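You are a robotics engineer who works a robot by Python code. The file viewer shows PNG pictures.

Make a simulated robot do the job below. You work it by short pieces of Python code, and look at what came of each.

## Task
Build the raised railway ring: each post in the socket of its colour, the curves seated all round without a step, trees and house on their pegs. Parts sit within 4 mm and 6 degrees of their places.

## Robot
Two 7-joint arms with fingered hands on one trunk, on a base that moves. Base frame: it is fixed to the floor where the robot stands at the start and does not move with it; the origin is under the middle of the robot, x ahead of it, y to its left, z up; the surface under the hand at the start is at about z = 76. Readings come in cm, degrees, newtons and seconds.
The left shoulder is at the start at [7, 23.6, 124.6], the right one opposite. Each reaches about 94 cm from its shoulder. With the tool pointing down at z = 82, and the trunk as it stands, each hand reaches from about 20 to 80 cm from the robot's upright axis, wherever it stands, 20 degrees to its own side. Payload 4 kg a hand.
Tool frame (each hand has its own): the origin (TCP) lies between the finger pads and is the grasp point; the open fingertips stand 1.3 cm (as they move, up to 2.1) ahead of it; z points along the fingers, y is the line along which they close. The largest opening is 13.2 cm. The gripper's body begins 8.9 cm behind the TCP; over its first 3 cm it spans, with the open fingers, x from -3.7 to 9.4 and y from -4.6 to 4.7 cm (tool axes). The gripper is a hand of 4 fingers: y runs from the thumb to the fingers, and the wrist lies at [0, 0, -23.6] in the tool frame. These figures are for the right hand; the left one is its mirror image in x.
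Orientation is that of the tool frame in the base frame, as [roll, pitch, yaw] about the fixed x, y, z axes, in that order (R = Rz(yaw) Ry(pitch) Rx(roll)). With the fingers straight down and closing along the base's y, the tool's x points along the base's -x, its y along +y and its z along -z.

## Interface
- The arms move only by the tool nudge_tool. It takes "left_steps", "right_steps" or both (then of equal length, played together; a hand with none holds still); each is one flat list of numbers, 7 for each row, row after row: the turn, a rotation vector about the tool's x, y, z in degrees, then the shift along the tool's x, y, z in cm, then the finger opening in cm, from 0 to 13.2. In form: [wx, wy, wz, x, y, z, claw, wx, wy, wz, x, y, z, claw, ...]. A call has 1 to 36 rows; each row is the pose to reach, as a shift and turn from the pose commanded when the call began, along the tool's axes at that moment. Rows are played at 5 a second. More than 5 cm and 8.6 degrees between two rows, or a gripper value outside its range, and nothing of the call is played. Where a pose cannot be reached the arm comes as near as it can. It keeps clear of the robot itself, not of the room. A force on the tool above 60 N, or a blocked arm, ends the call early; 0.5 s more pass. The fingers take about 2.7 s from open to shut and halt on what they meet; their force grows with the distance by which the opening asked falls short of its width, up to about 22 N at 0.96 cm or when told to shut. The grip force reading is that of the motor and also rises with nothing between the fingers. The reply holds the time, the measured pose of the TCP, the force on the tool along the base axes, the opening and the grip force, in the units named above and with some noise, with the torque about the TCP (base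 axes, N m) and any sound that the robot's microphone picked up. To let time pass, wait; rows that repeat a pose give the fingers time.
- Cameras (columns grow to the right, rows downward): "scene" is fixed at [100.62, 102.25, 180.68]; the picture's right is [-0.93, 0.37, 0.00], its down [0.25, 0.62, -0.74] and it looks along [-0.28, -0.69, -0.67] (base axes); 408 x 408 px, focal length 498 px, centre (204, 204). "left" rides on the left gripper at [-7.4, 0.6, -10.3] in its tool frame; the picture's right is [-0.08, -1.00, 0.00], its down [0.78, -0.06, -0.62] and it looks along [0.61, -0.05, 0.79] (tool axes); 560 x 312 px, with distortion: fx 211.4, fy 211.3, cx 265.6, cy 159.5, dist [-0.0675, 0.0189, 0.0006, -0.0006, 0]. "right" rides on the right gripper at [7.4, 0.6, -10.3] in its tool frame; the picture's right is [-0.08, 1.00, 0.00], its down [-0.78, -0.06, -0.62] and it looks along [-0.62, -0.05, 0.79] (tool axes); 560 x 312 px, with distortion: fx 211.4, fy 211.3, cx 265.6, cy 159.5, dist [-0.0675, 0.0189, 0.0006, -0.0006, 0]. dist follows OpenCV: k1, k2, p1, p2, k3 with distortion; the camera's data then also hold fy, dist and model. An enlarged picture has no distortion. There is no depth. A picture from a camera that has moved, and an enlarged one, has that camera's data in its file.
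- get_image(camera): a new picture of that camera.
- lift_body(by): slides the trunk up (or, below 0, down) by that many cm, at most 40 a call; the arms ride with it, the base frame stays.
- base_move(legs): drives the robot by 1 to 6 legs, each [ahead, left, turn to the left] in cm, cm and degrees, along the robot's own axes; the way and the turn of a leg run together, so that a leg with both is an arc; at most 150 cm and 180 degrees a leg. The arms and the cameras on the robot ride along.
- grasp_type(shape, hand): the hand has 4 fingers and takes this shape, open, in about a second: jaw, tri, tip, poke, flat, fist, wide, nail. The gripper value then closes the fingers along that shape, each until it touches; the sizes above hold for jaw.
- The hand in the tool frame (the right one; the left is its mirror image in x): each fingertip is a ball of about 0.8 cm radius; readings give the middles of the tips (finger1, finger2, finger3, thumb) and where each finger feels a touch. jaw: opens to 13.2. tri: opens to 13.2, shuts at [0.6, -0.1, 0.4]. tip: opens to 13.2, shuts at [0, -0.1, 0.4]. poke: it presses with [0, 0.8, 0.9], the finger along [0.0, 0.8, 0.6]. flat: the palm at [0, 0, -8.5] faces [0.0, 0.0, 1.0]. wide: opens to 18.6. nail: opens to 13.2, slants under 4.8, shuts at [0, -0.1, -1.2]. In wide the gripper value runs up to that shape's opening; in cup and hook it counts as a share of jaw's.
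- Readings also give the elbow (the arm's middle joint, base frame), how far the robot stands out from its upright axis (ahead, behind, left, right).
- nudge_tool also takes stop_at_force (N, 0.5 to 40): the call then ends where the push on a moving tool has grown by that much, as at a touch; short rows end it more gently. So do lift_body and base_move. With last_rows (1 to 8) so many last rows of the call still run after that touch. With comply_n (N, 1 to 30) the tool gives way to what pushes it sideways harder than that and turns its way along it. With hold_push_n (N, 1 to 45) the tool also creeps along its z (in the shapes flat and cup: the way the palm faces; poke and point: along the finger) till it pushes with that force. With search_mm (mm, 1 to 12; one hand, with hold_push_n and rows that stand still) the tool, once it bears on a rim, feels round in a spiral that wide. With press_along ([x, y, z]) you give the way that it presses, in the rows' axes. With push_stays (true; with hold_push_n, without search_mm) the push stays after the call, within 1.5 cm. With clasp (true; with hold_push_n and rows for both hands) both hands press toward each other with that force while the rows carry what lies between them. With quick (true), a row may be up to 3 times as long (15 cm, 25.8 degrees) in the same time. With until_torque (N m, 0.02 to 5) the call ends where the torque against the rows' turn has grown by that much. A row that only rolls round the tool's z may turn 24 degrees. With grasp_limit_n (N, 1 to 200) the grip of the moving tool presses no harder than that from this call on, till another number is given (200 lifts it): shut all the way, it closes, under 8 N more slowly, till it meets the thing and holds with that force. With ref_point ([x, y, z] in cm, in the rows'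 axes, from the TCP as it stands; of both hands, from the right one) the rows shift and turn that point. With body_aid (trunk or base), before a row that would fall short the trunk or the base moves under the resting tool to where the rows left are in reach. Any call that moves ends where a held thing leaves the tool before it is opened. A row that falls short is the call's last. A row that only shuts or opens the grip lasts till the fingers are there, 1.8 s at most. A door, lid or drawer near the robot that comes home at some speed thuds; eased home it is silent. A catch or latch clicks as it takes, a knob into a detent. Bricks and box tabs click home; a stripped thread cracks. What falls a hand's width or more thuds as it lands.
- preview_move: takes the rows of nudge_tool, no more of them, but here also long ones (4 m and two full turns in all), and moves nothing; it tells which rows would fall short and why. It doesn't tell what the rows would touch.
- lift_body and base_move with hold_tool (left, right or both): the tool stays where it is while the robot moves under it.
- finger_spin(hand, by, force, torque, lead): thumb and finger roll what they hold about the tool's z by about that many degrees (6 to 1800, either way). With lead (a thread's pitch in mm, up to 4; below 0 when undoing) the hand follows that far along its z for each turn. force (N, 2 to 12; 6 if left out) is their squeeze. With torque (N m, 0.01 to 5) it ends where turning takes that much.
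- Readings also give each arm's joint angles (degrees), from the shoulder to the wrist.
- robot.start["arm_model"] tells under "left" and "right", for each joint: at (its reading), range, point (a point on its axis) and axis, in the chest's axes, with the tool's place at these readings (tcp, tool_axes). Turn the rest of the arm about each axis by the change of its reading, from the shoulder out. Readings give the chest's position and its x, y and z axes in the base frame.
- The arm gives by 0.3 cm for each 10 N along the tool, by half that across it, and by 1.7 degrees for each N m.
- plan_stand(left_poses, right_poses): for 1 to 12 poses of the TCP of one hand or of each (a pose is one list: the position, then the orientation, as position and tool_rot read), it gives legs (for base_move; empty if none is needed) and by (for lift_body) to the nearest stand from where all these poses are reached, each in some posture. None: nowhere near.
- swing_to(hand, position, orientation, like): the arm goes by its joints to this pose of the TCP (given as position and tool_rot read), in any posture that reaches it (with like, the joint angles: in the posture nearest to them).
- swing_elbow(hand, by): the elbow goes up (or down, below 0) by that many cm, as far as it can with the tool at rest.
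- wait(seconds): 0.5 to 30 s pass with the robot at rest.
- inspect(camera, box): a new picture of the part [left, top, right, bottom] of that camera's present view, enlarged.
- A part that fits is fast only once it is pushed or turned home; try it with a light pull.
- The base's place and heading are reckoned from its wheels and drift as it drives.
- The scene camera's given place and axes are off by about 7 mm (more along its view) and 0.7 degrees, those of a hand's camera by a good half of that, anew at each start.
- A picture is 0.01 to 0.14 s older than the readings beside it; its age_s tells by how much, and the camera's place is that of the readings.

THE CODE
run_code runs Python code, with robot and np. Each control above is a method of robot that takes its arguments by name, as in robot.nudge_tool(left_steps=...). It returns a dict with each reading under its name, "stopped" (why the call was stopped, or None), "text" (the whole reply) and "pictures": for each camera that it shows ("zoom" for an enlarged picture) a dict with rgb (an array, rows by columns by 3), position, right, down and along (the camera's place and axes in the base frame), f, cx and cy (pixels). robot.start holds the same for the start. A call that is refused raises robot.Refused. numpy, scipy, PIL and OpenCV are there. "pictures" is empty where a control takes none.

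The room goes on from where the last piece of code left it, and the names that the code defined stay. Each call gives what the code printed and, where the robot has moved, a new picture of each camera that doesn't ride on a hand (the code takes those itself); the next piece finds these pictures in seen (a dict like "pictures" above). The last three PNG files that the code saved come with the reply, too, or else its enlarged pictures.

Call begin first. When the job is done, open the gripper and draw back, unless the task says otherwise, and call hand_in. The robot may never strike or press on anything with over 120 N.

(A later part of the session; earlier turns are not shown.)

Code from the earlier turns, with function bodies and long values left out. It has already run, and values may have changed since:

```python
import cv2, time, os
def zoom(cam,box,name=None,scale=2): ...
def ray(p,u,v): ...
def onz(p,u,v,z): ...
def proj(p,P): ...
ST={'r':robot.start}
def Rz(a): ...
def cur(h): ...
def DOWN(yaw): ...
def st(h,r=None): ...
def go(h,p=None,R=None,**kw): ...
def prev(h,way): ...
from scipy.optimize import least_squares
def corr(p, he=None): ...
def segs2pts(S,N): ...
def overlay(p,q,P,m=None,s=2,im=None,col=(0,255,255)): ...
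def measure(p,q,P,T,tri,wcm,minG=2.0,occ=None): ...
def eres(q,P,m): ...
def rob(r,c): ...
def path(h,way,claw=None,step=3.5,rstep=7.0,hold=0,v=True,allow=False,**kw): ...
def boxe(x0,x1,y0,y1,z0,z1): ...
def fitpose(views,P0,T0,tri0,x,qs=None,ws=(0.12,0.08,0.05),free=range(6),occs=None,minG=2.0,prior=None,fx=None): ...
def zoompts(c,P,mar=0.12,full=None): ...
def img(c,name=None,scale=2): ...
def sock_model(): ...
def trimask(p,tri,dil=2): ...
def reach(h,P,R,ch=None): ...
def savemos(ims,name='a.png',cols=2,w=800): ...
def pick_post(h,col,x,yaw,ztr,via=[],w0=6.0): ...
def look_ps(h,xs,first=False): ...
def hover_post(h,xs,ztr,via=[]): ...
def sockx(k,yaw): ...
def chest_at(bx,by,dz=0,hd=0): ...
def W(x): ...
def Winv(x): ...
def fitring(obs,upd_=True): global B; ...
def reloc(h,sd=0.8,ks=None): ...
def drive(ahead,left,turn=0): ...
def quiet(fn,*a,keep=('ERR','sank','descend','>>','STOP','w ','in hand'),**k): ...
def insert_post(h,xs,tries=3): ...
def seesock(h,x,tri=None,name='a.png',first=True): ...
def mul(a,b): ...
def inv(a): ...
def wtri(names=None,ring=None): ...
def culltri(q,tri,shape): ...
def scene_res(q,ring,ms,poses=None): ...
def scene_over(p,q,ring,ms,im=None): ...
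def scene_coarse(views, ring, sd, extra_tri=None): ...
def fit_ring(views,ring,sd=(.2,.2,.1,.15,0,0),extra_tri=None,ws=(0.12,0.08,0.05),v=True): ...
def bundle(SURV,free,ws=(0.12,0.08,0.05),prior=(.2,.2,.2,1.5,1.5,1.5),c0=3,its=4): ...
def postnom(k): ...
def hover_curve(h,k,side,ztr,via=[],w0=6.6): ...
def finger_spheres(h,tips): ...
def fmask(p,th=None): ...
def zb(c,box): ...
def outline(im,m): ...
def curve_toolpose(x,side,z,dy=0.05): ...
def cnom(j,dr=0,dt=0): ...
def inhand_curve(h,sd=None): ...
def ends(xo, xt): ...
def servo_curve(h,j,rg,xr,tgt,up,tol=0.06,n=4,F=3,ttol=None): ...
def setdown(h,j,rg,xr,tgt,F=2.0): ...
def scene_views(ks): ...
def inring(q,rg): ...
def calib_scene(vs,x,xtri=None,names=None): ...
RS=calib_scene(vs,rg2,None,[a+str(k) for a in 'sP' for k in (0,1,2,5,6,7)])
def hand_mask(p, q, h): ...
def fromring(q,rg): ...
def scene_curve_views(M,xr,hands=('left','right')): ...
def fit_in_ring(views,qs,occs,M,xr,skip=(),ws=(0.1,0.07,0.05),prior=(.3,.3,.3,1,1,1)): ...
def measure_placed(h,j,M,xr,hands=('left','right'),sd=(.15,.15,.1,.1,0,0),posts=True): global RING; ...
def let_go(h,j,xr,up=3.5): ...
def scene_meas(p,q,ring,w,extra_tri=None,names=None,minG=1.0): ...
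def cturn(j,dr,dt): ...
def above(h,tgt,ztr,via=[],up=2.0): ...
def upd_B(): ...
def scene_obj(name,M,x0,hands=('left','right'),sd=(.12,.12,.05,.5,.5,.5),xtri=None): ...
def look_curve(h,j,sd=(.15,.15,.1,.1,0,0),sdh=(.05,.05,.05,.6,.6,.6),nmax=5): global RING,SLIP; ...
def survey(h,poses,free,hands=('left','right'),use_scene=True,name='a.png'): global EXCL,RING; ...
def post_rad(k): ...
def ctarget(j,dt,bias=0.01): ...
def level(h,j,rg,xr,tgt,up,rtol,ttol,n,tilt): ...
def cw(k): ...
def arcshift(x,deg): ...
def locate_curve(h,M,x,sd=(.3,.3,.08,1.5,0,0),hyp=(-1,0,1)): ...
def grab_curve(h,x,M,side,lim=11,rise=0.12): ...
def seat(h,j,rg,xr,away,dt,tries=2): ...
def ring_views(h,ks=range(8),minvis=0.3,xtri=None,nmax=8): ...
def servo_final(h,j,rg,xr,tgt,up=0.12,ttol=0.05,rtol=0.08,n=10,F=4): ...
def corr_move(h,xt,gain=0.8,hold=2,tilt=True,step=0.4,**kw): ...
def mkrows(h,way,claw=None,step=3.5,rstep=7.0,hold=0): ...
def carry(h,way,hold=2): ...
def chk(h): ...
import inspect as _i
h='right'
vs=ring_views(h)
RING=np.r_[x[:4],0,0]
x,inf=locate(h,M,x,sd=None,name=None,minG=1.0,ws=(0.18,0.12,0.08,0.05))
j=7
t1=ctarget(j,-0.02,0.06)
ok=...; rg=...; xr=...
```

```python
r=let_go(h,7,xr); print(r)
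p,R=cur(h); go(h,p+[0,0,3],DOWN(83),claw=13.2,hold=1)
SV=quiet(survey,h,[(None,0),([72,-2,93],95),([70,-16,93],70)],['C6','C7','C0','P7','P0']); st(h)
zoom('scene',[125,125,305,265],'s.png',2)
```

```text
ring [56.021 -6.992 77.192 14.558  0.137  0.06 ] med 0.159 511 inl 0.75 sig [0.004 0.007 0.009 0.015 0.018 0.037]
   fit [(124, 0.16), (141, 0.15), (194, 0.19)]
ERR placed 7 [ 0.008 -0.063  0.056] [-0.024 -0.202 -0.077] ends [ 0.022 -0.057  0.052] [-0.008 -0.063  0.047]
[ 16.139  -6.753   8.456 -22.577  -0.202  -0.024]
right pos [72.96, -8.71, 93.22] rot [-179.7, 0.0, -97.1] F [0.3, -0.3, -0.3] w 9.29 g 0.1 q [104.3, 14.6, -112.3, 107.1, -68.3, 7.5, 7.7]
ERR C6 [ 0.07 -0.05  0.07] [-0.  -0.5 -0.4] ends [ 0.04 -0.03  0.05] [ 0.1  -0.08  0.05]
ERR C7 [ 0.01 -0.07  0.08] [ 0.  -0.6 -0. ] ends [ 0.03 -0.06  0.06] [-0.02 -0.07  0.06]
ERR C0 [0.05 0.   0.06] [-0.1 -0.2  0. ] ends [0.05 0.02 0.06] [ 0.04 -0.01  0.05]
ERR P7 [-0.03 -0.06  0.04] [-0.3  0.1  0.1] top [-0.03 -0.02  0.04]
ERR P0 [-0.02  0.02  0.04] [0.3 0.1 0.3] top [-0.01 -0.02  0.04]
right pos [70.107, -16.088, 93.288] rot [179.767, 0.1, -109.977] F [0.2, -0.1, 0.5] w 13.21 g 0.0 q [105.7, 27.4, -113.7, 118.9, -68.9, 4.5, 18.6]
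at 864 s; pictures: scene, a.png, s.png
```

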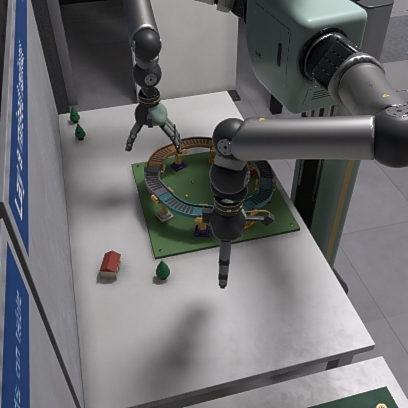

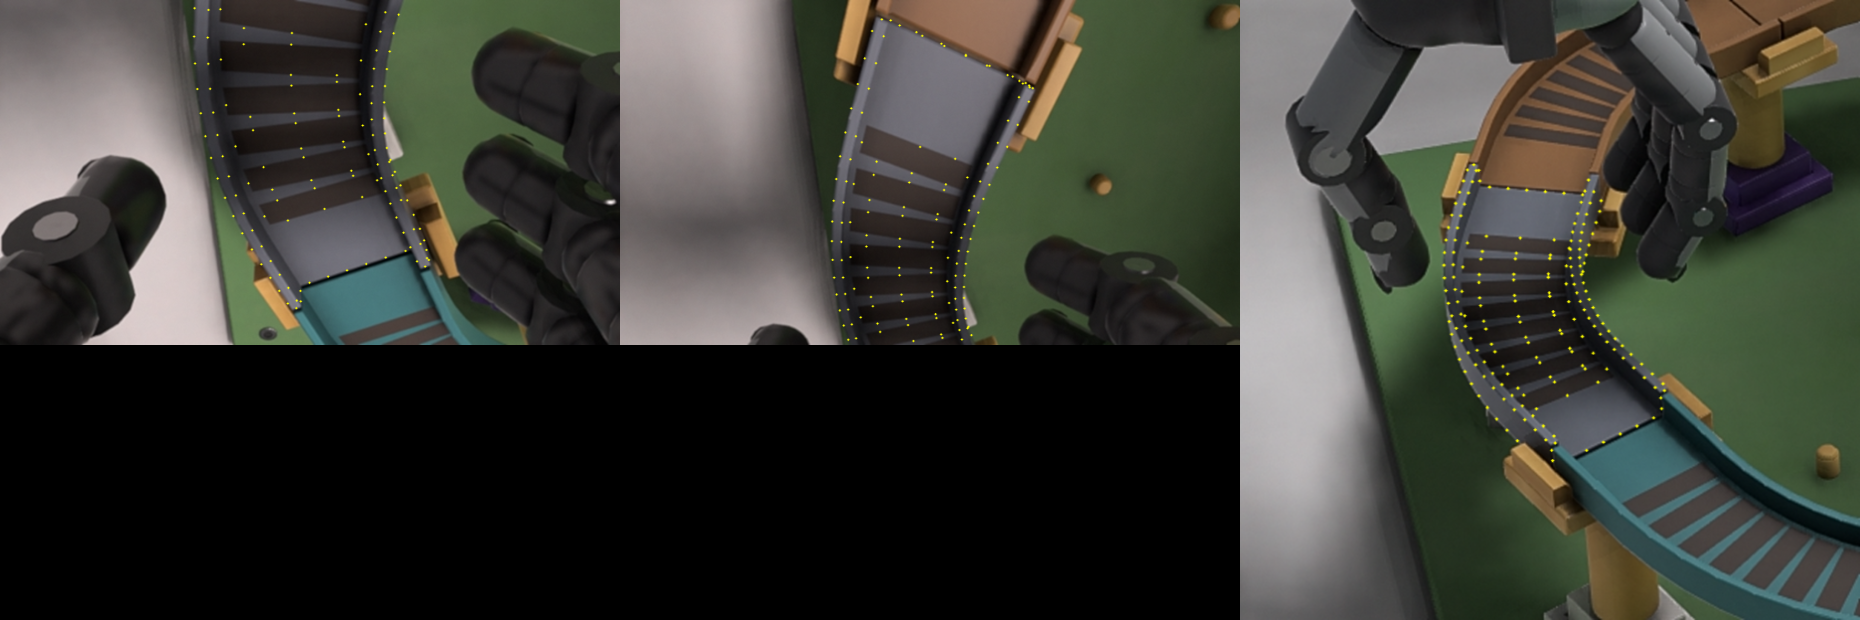

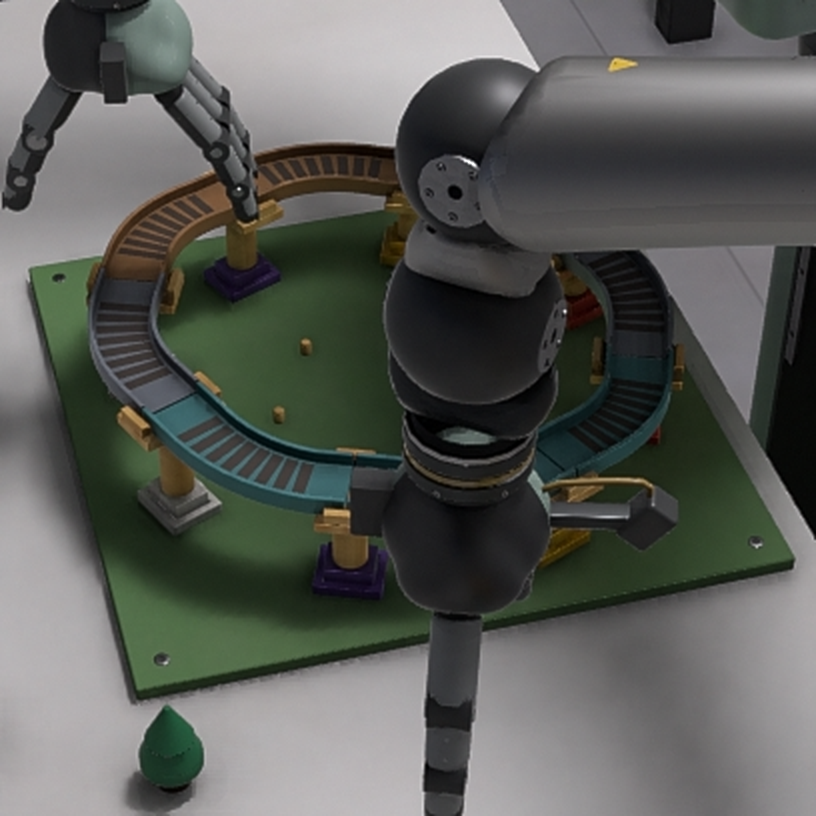

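```python
go('left',[52,45,96],DOWN(150),hold=1)
go(h,[59,-4,92],DOWN(90),hold=2); f=img(h,'h.png')
vs=ring_views(h); x,mss=fit_ring(vs,RING,(.2,.2,.1,.2,0,0)); RING=np.r_[x[:4],0,0]; RG1=x
PG=np.array([[61.5,-1,77.7],[64,-7.5,77.7],[59.5,-13.5,77.7],[52.5,-6.3,77.7]])
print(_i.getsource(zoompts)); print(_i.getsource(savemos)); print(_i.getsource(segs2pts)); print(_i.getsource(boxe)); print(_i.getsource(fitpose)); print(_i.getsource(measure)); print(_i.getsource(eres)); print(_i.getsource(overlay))
```

```text
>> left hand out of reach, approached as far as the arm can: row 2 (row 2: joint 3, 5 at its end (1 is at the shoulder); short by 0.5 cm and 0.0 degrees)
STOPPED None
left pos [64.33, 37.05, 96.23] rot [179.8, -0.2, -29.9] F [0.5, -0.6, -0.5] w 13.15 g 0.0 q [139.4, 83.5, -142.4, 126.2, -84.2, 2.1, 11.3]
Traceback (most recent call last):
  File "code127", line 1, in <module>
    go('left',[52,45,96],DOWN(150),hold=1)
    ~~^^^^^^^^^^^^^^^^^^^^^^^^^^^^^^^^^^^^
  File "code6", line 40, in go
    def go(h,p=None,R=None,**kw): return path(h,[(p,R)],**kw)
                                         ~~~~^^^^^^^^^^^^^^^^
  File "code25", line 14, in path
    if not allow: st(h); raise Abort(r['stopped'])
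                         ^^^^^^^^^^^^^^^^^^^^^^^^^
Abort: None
at 866 s; pictures: scene
```

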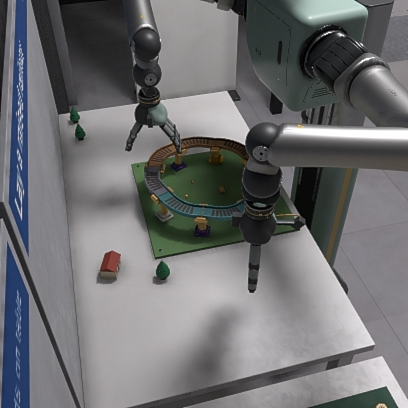

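```python
for way in ([([66,45,98],DOWN(150)),([58,56,98],DOWN(170))],[([68,42,96],DOWN(150)),([60,55,96],DOWN(150))],[([66,45,92],DOWN(150)),([55,56,92],DOWN(170))]):
    prev('left',way)
```

```text
left hand would fall short: row 1, 2 (row 1: joint 3, 5 at its end (1 is at the shoulder); short by 7.4 cm and 0.0 degrees; another posture of the arm reaches the last pose; with body_aid the robot looks for a place from which the rows are in reach)
left fingertips at the last pose, as now bent (base frame): [[54.1, 49.0, 97.4], [56.4, 48.6, 97.3], [58.7, 48.2, 97.4], [59.0, 63.3, 97.7]]
left hand would fall short: row 2, 3 (row 2: joint 3, 5 at its end (1 is at the shoulder); short by 5.9 cm and 0.0 degrees; another posture of the arm reaches the last pose; with body_aid the robot looks for a place from which the rows are in reach)
left fingertips at the last pose, as now bent (base frame): [[54.0, 49.6, 95.4], [56.0, 48.4, 95.3], [58.0, 47.3, 95.4], [63.5, 61.4, 95.7]]
every row is in reach
left fingertips at the last pose, as now bent (base frame): [[51.1, 49.0, 91.4], [53.4, 48.6, 91.3], [55.7, 48.2, 91.4], [56.0, 63.3, 91.7]]
at 866 s; pictures: scene
```

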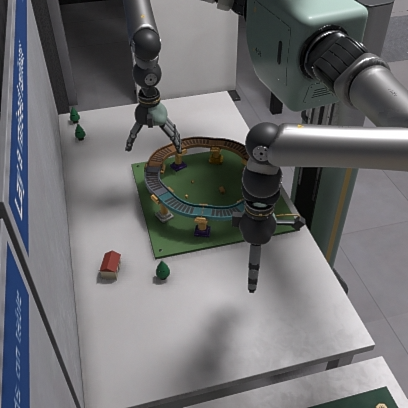

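```python
path('left',[([66,45,91],DOWN(150)),([55,54,90],DOWN(170))],hold=1)
go(h,[59,-4,92],DOWN(90),hold=2); f=img(h,'h.png')
vs=ring_views(h); x,mss=fit_ring(vs,RING,(.2,.2,.1,.2,0,0)); RING=np.r_[x[:4],0,0]; RG1=x
PG=np.array([[61.5,-1,77.7],[64,-7.5,77.7],[59.5,-13.5,77.7],[52.5,-6.3,77.7]])
```

```text
left pos [54.67, 53.98, 89.98] rot [-179.7, 0.1, -10.3] F [-0.5, -0.5, -0.1] w 13.15 g 0.0 q [103.8, 109.6, -110.2, 109.4, -84.7, -7.1, -9.1]
right pos [59.22, -4.06, 92.32] rot [179.9, -0.2, -90.0] F [0.1, -0.6, 0.7] w 13.21 g 0.1 q [102.0, 4.6, -108.5, 124.4, -69.0, 0.2, 27.2]
ring [55.996 -6.954 77.072 14.498  0.093  0.198] med 0.187 1470 inl 0.73 sig [0.003 0.003 0.003 0.015 0.02  0.018]
at 870 s; pictures: scene, h.png
```

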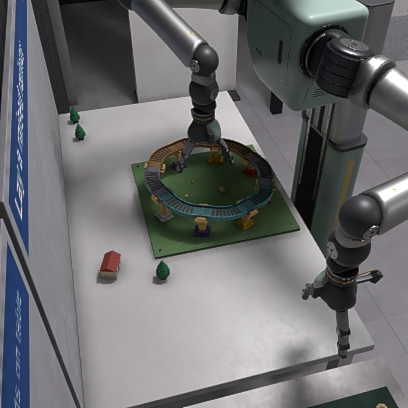

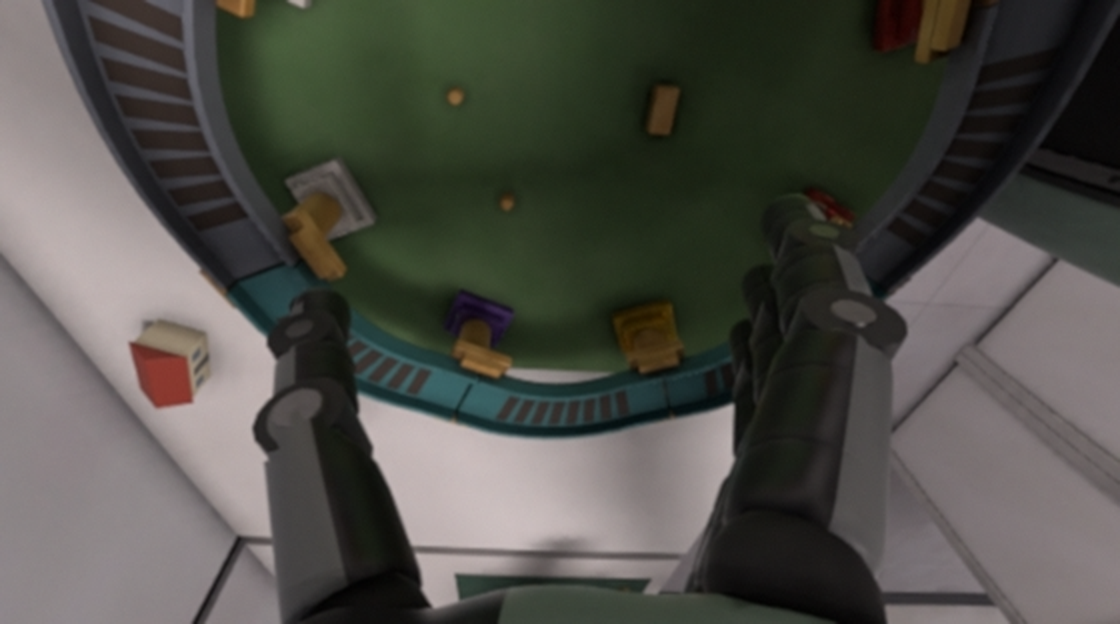

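```python
PV=[]
def peg_views(h,PG):
    vs=ring_views(h); x,mss=fit_ring(vs,RING,(.15,.15,.1,.15,0,0)); f=img(h); q=corr(f); out={}
    for i,c in enumerate(PG):
        uv=proj(q,c[None])[0]
        if 15<uv[0]<545 and 12<uv[1]<300:
            out[i]=zb(h,[int(uv[0]-46),int(max(0,uv[1]-26)),int(uv[0]+47),int(max(0,uv[1]-26))+52])
    return x,out
for P,yw in (([58,-11,91],90),([58,-18,91],90),([52,-7,91],0)):
    path(h,[(P,DOWN(yw))],hold=2); PV.append(peg_views(h,PG))
savemos([v['rgb'] for x,o in PV for v in o.values()],'a.png',4,470)
print([list(o) for x,o in PV])
```

```text
right pos [57.73, -10.99, 90.87] rot [-179.9, 0.1, -90.0] F [-0.3, -0.6, 0.1] w 13.21 g 0.0 q [100.7, 15.3, -112.9, 134.4, -68.3, -6.5, 25.1]
ring [56.12  -6.912 77.045 14.492  0.079  0.119] med 0.240 1950 inl 0.66 sig [0.002 0.003 0.002 0.012 0.016 0.013]
right pos [57.79, -18.24, 91.26] rot [179.9, -0.1, -89.8] F [0.2, 0.4, 0.4] w 13.21 g 0.0 q [103.0, 28.8, -117.4, 140.8, -67.7, -8.6, 16.6]
ring [56.03  -7.027 77.135 14.479  0.183  0.179] med 0.262 2399 inl 0.63 sig [0.002 0.002 0.003 0.009 0.012 0.011]
right pos [52.29, -6.95, 90.83] rot [-179.9, 0.1, -179.9] F [0.2, -0.7, 0.6] w 13.21 g 0.1 q [100.6, 2.7, -110.0, 136.8, -69.0, -6.6, 130.2]
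ring [55.967 -6.842 77.013 14.41   0.06  -0.004] med 0.262 2051 inl 0.62 sig [0.003 0.003 0.003 0.013 0.015 0.017]
[[0, 1, 2, 3], [0, 1, 2, 3], [0, 1, 2, 3]]
at 876 s; pictures: scene, a.png
```

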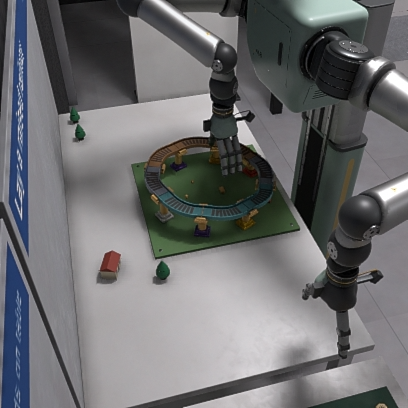

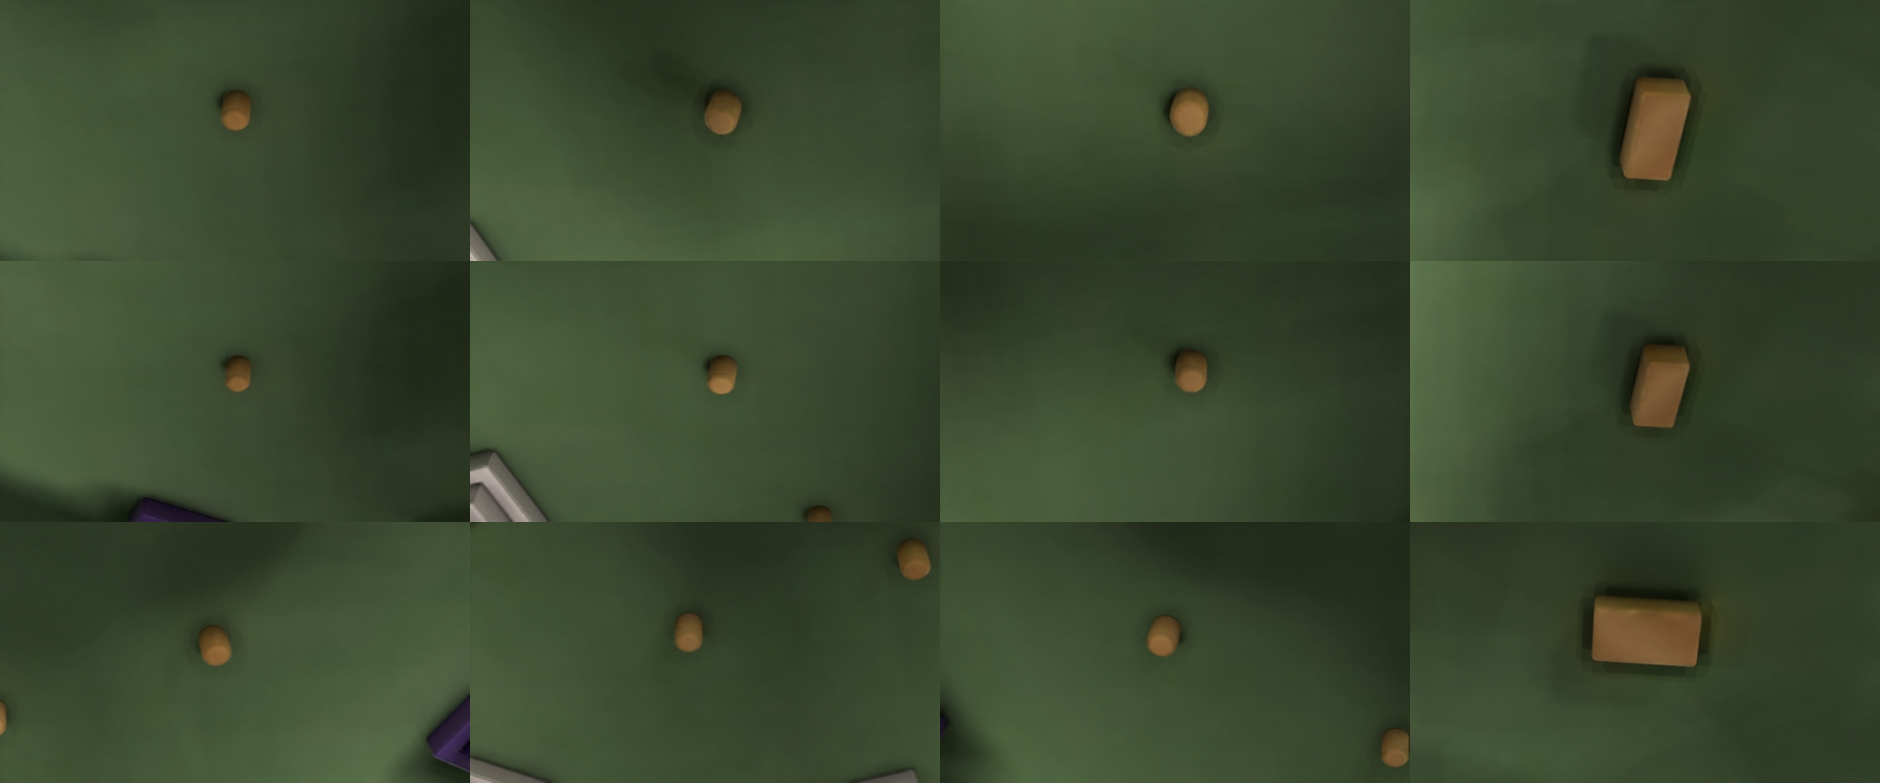

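```python
from scipy.spatial import ConvexHull
from scipy import ndimage as ndi
def subcontour(F,lev,seed):
    m=(F>lev); lab,n=ndi.label(m); 
    if n==0: return np.zeros((0,2))
    cs=ndi.center_of_mass(m,lab,range(1,n+1)); sz=ndi.sum(m,lab,range(1,n+1))
    k=min((i for i in range(n) if sz[i]>30),key=lambda i:np.hypot(cs[i][1]-seed[0],cs[i][0]-seed[1]))+1
    mm=ndi.binary_fill_holes(lab==k); pts=[]
    a=mm[:,:-1]!=mm[:,1:]; r,c=np.nonzero(a); t=(lev-F[r,c])/(F[r,c+1]-F[r,c]+1e-9); pts.append(np.c_[c+np.clip(t,0,1),r])
    a=mm[:-1]!=mm[1:]; r,c=np.nonzero(a); t=(lev-F[r,c])/(F[r+1,c]-F[r,c]+1e-9); pts.append(np.c_[c,r+np.clip(t,0,1)])
    return np.concatenate(pts)
def peg_contour(p,q,c):
    im=cv2.GaussianBlur(p['rgb'].astype(np.float32),(0,0),0.7); F=im[...,0]-im[...,1]*0.85
    seed=proj(q,np.array(c)[None])[0]; u,v=int(seed[0]),int(seed[1]); 
    loc=F[max(0,v-25):v+25,max(0,u-25):u+25]; bg=np.median(F); hi=np.percentile(loc[loc>bg+15],35)
    return subcontour(F,bg+0.45*(hi-bg),seed)
def hulld(uv,pts):
    H=ConvexHull(uv); return (pts@H.equations[:,:2].T+H.equations[:,2]).max(1)
def lathe(prof,n=32):
    a=np.arange(n)*2*np.pi/n; return np.concatenate([np.c_[r*np.cos(a),r*np.sin(a),np.full(n,z)] for r,z in prof])
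obs=[]
PGr=[mul(inv(RING),np.r_[c,0,0,0])[:3] for c in PG]
for x,o in PV:
    for i,p in o.items():
        q=inring(corr(p),x); obs.append((i,p,q,peg_contour(p,q,PGr[i])))
for i in range(3):
    if i==0: continue
    uv=proj(inring(corr(robot.get_image(camera='scene')['pictures']['scene']),RS),PGr[i][None])[0]
for i in range(4):
    s=robot.get_image(camera='scene')['pictures']['scene']; uv=proj(inring(corr(s),RS),PGr[i][None])[0]
    p=zb('scene',[int(uv[0]-34),int(uv[1]-34),int(uv[0]+34),int(uv[1]+34)]); q=inring(corr(p),RS)
    obs.append((i,p,q,peg_contour(p,q,PGr[i])))
def pegverts(i,u):
    if i<3: return lathe([(u[6],0),(u[6],u[7]),(u[8],u[9])])+[u[2*i],u[2*i+1],0]
    a,b,hh,ch=u[13:17]; V=[[sx*(a-d),sy*(b-d),z] for sx in(-1,1) for sy in(-1,1) for d,z in ((0,0),(0,hh-ch),(ch,hh))]
    return np.array(V)@Rz(u[12]).T+[u[10],u[11],0]
u0=np.r_[PGr[0][:2],PGr[1][:2],PGr[2][:2],0.35,0.7,0.25,1.0,PGr[3][:2],70,1.1,0.6,0.7,0.1]
def FF(u): return np.concatenate([hulld(proj(q,pegverts(i,u)),c)*((PGr[i]-q['position'])@q['along'])/q['f']*10 for i,p,q,c in obs])
s=least_squares(FF,u0,loss='soft_l1',f_scale=0.3); UP=s.x; print(UP.round(3),np.median(np.abs(s.fun)))
ims=[]
for i,p,q,c in obs:
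    uv=proj(q,pegverts(i,UP)); H=ConvexHull(uv); cc=uv.mean(0).astype(int); w=75 if i==3 and q['position'][2]<50 else 40
    im=cv2.resize(p['rgb'],None,fx=4,fy=4,interpolation=cv2.INTER_CUBIC); cv2.polylines(im,[(((uv[H.vertices]+.5)*4-.5)*16).astype(np.int32)],True,(0,255,255),1,cv2.LINE_AA,4)
    ims.append(im[(cc[1]-w)*4:(cc[1]+w)*4,(cc[0]-w)*4:(cc[0]+w)*4])
savemos(ims,'a.png',4,330)
```

```text
[ 6.456  3.868  6.936 -2.846  1.209 -7.524  0.39   0.828  0.312  0.963 -3.686  1.516 67.498  1.144  0.542  0.925 -0.061] 0.12602881527492193
at 876 s; pictures: a.png
```

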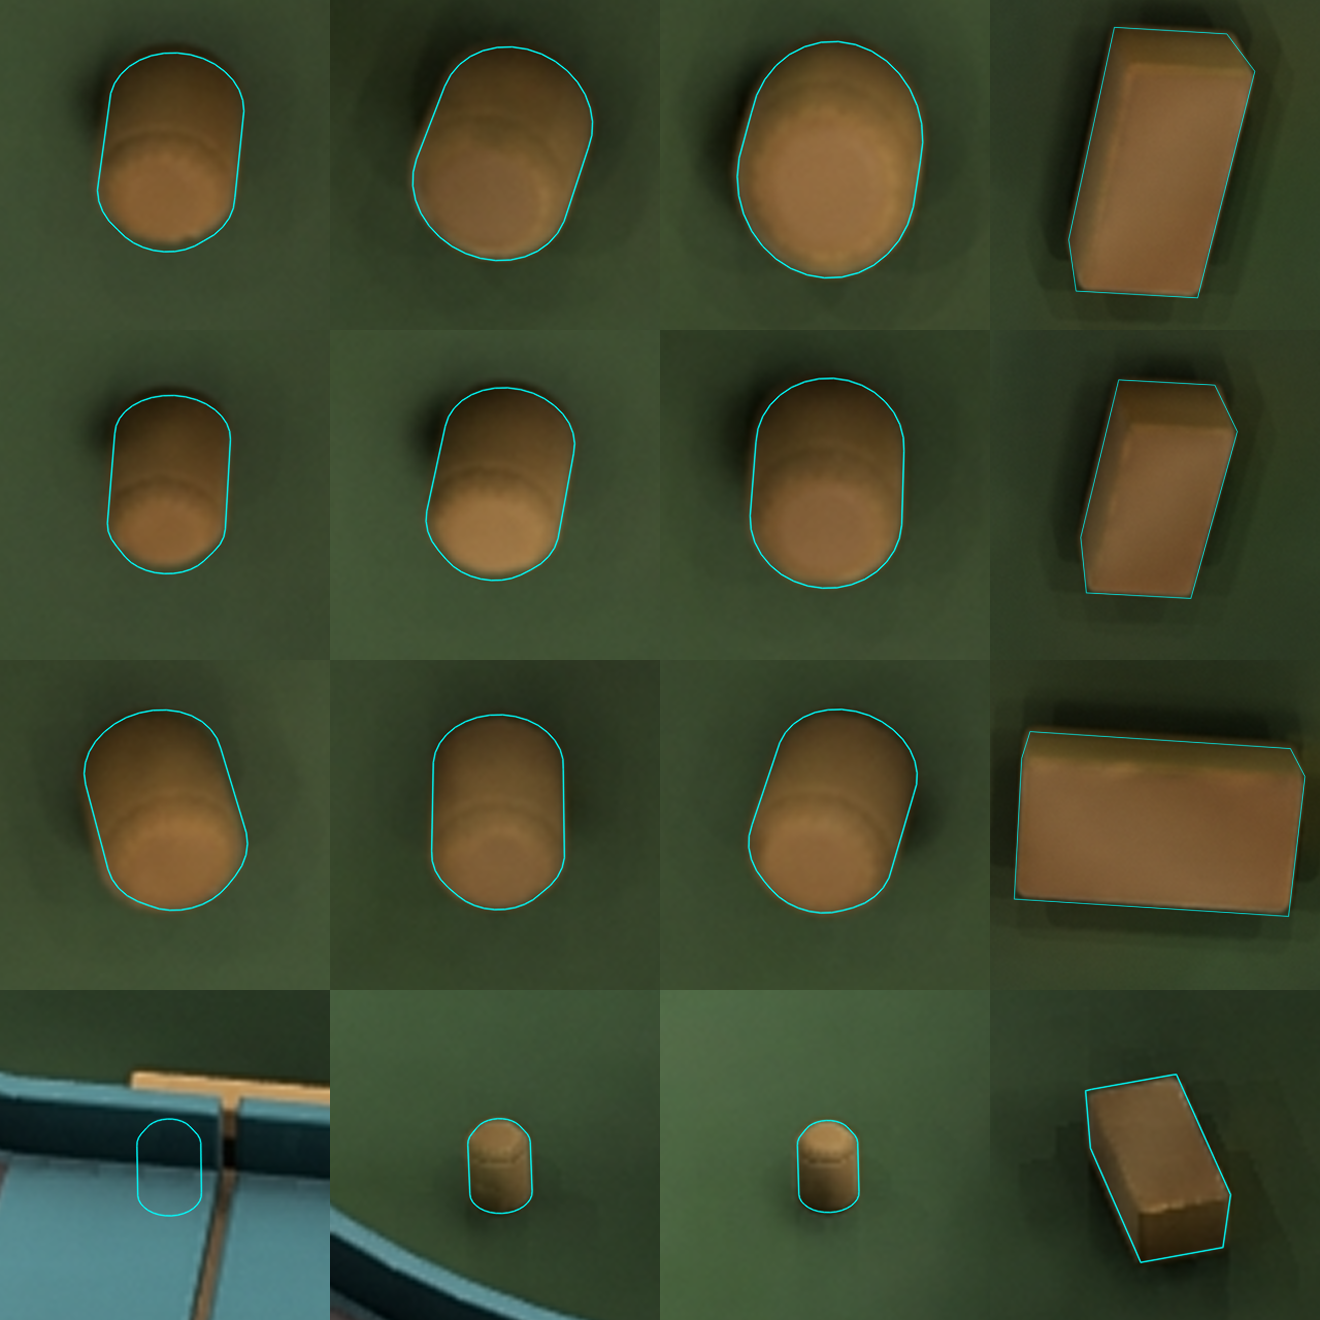

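```python
Rb=Rz(-22.5)
PEG=[Rb@np.array([a,b,0.]) for a,b in ((4.5,6.0),(7.5,0),(4.0,-6.5),(-4,0))]; print(np.array(PEG))
way=[([58,-12,94],DOWN(0)),([76,-46,93],DOWN(-8)),([78,-55,88],DOWN(-8))]
prev(h,way); path(h,way,hold=2); f=img(h,'h.png'); print(ST['r']['chest position'])
```

```text
[[ 6.454  3.821  0.   ]
 [ 6.929 -2.87   0.   ]
 [ 1.208 -7.536  0.   ]
 [-3.696  1.531  0.   ]]
every row is in reach
right fingertips at the last pose, as now bent (base frame): [[76.7, -47.6, 87.5], [79.0, -48.0, 87.4], [81.2, -48.2, 87.4], [76.9, -62.7, 87.6]]
right pos [78.03, -54.88, 88.13] rot [179.7, 0.2, 172.1] F [0.5, -0.4, -0.6] w 13.21 g 0.0 q [103.5, 62.5, -126.0, 83.9, -66.3, 8.8, 28.4]
[27.25, -4.84, 127.58]
at 880 s; pictures: scene, h.png
```

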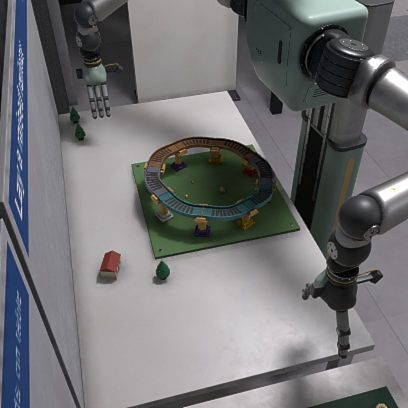

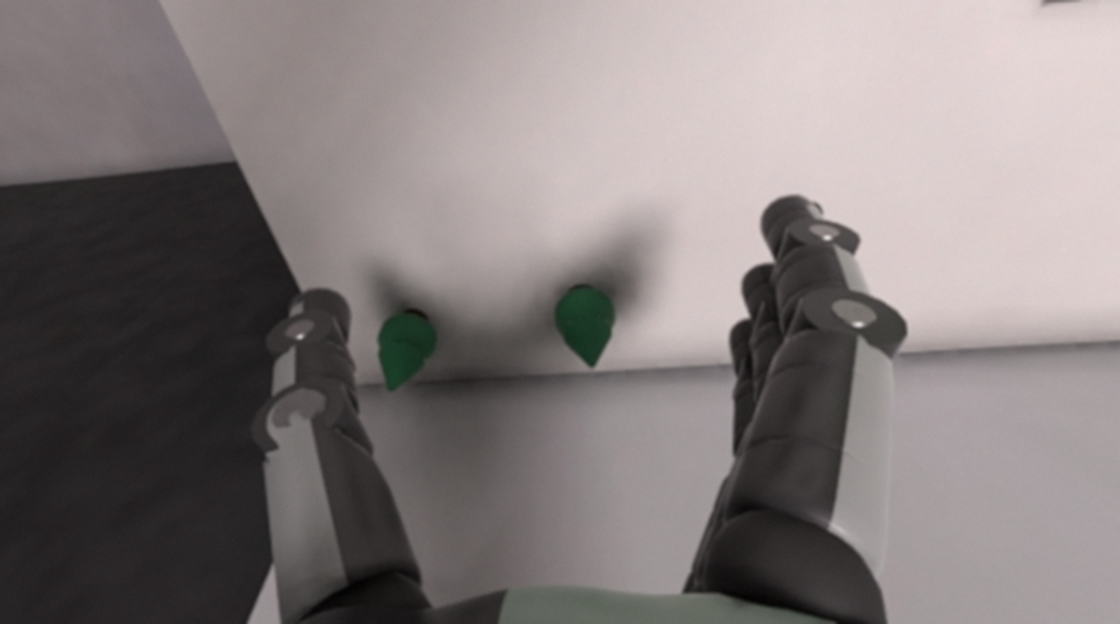

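```python
TR=[np.array([87,-52.7,76.]),np.array([86.5,-64.3,76.])]
def tree_zoom(h,c,f=None,r=2.6,H=7.6):
    P=lathe([(r,-0.2),(r,3),(0.5,H)],12)+c
    return zoompts(h,P,mar=0.05,full=f)
TV=[]
f=img(h); TV.append([tree_zoom(h,c,f) for c in TR])
go(h,[72,-55,80.5],DOWN(-8),hold=2); f=img(h); TV.append([tree_zoom(h,c,f) for c in TR])
go(h,[80,-53,81],DOWN(-8),claw=9,hold=3); f=img(h); TV.append([tree_zoom(h,c,f) for c in TR])
savemos([v['rgb'] for t in TV for v in t],'a.png',2,900)
```

```text
right pos [72.08, -55.18, 80.57] rot [-179.6, 0.0, 171.9] F [-0.3, -1.4, 0.1] w 13.21 g 0.1 q [94.8, 68.4, -126.3, 90.4, -58.4, 1.3, 29.1]
right pos [79.93, -53.02, 81.06] rot [179.9, -0.1, 172.0] F [0.1, 0.2, 0.1] w 8.84 g 0.0 q [91.7, 56.0, -122.9, 76.3, -59.3, 8.2, 29.4]
at 883 s; pictures: scene, a.png
```

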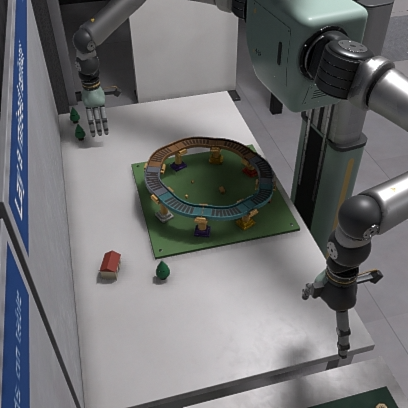

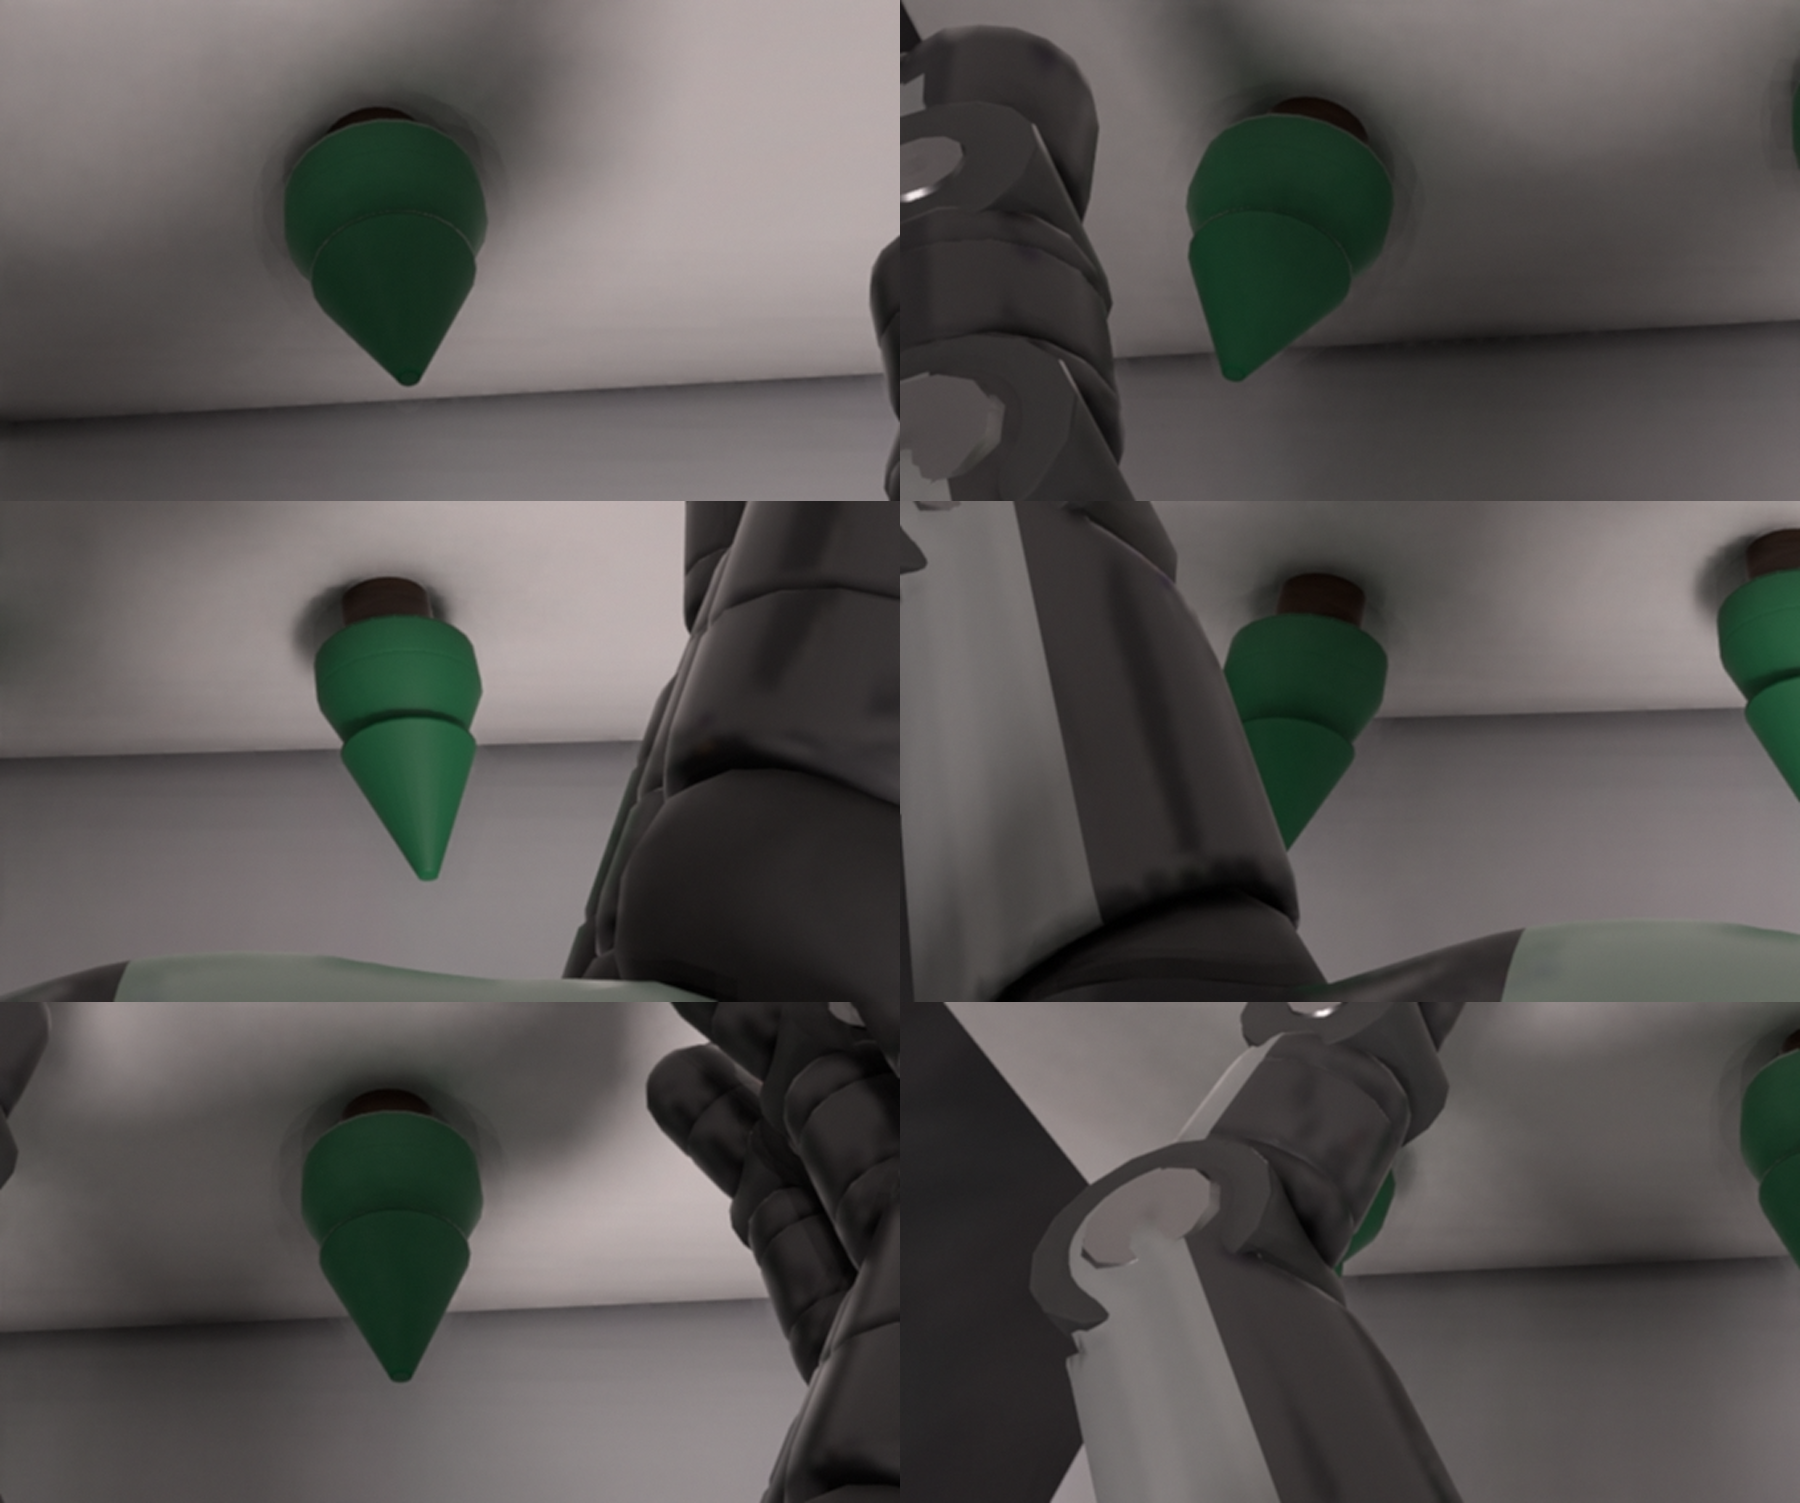

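```python
TP=np.array([1.0,1.6,1.8,2.6,1.2,3.9,1.35,0.15,7.0])
def tree_parts(tp=None,n=48):
    rt,z1,r1,z2,r2,z3,r3,r4,z4=TP if tp is None else tp
    return [lathe([(r3,z3),(r4,z4)],n),lathe([(r1,z1),(r1,z2),(r2,z3)],n),lathe([(rt,0),(rt,z1)],n)]
def sil_pts(q,parts,R,t,ds=0.16):
    Ps=[];Ts=[];ids=[];front=[]
    for k,V in enumerate(parts):
        Vw=V@R.T+t; uv=proj(q,Vw); H=ConvexHull(uv); v=H.vertices; A=Vw[v]; Bv=Vw[np.roll(v,-1)]; L=np.linalg.norm(Bv-A,axis=1); cs=np.r_[0,np.cumsum(L)]
        s=np.arange(ds/2,cs[-1],ds); i=np.searchsorted(cs,s)-1; fr=(s-cs[i])/L[i]; P=A[i]+(Bv[i]-A[i])*fr[:,None]; T=(Bv[i]-A[i])/L[i][:,None]
        u=proj(q,P); ok=np.ones(len(P),bool); mar=0.06*q['f']/((t-q['position'])@q['along'])
        for E in front: ok&=(u@E[:,:2].T+E[:,2]).max(1)>mar
        front.append(H.equations); Ps.append(P[ok]);Ts.append(T[ok]);ids.append(np.full(ok.sum(),k))
    return np.concatenate(Ps),np.concatenate(Ts),np.concatenate(ids)
# first guess from the tips
def tri3(qs,uvs):
    A=0;b=0
    for q,uv in zip(qs,uvs):
        o,d=ray(q,*uv); d=d/np.linalg.norm(d); Pm=np.eye(3)-np.outer(d,d); A=A+Pm; b=b+Pm@o
    return np.linalg.solve(A,b)
k=560/900
print(tri3([corr(TV[i][0]) for i in range(3)],[(408*k,378*k),(428*k,(877-501)*k),(400*k,(1377-1002)*k)]))
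print([onz(corr(TV[i][0]),u*k,v*k,75.9) for i,(u,v) in enumerate([(378,107),(387,576-501),(388,1089-1002)])])
print(onz(corr(TV[0][1]),(1235-900)*k,375*k,82.9))
```

```text
[ 86.695 -53.764  82.291]
[array([ 85.634, -53.523,  75.9  ]), array([ 85.551, -53.586,  75.9  ]), array([ 85.677, -53.509,  75.9  ])]
[ 85.516 -64.967  82.9  ]
at 883 s; pictures: none, as the robot has not moved
```

```python
TP=np.array([1.0,1.45,1.75,2.3,1.1,3.6,1.27,0.13,6.4])
vs=[t[0] for t in TV]; qs=[corr(p) for p in vs]; pos=[np.array([86.66,-53.72,75.9]) for _ in vs]
for w in (0.3,0.2,0.12,0.08,0.06):
    D=[]
    for p,q,t in zip(vs,qs,pos):
        P,T,ids=sil_pts(q,tree_parts(),np.eye(3),t); m=measure(p,q,P,T,None,w,2.0); D.append((m,ids))
    def FF(u,raw=False):
        parts=tree_parts(u[:9]); r=[]
        for i,(q,(m,ids)) in enumerate(zip(qs,D)):
            t=u[9+3*i:12+3*i]
            for k,V in enumerate(parts):
                s=m[2]&(ids==k)
                if s.any(): r.append(hulld(proj(q,V+t),m[0][s])*m[3][s])
        r=np.concatenate(r)
        if raw: return r
        ts=u[9:].reshape(3,3)
        return np.r_[rob(r,w*3),((ts-ts.mean(0))/0.06*0.5).ravel(),(ts[:,2].mean()-75.87)/0.05*0.5,(u[:9]-TP)/0.5]
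    s=least_squares(FF,np.r_[TP,np.ravel(pos)]); TP=s.x[:9]; pos=s.x[9:].reshape(3,3); print(TP,np.median(np.abs(FF(s.x,True))))
print(pos)
savemos([overlay(p,q,sil_pts(q,tree_parts(),np.eye(3),t)[0],s=3)[100:800,450:1100] for p,q,t in zip(vs,qs,pos)],'a.png',3,620)
```

```text
[1.054 1.629 1.875 2.542 1.159 3.861 1.467 0.193 6.419] 0.05763037041589986
[1.053 1.632 1.875 2.547 1.152 3.87  1.469 0.193 6.423] 0.05539417999557021
[1.054 1.636 1.876 2.548 1.15  3.872 1.468 0.191 6.427] 0.05563295111569125
[1.056 1.639 1.877 2.541 1.154 3.873 1.466 0.193 6.423] 0.06144039877534085
[1.059 1.64  1.878 2.537 1.155 3.87  1.467 0.192 6.422] 0.06108038005178759
[[ 86.676 -53.775  75.848]
 [ 86.647 -53.773  75.852]
 [ 86.674 -53.737  75.906]]
at 883 s; pictures: a.png
```

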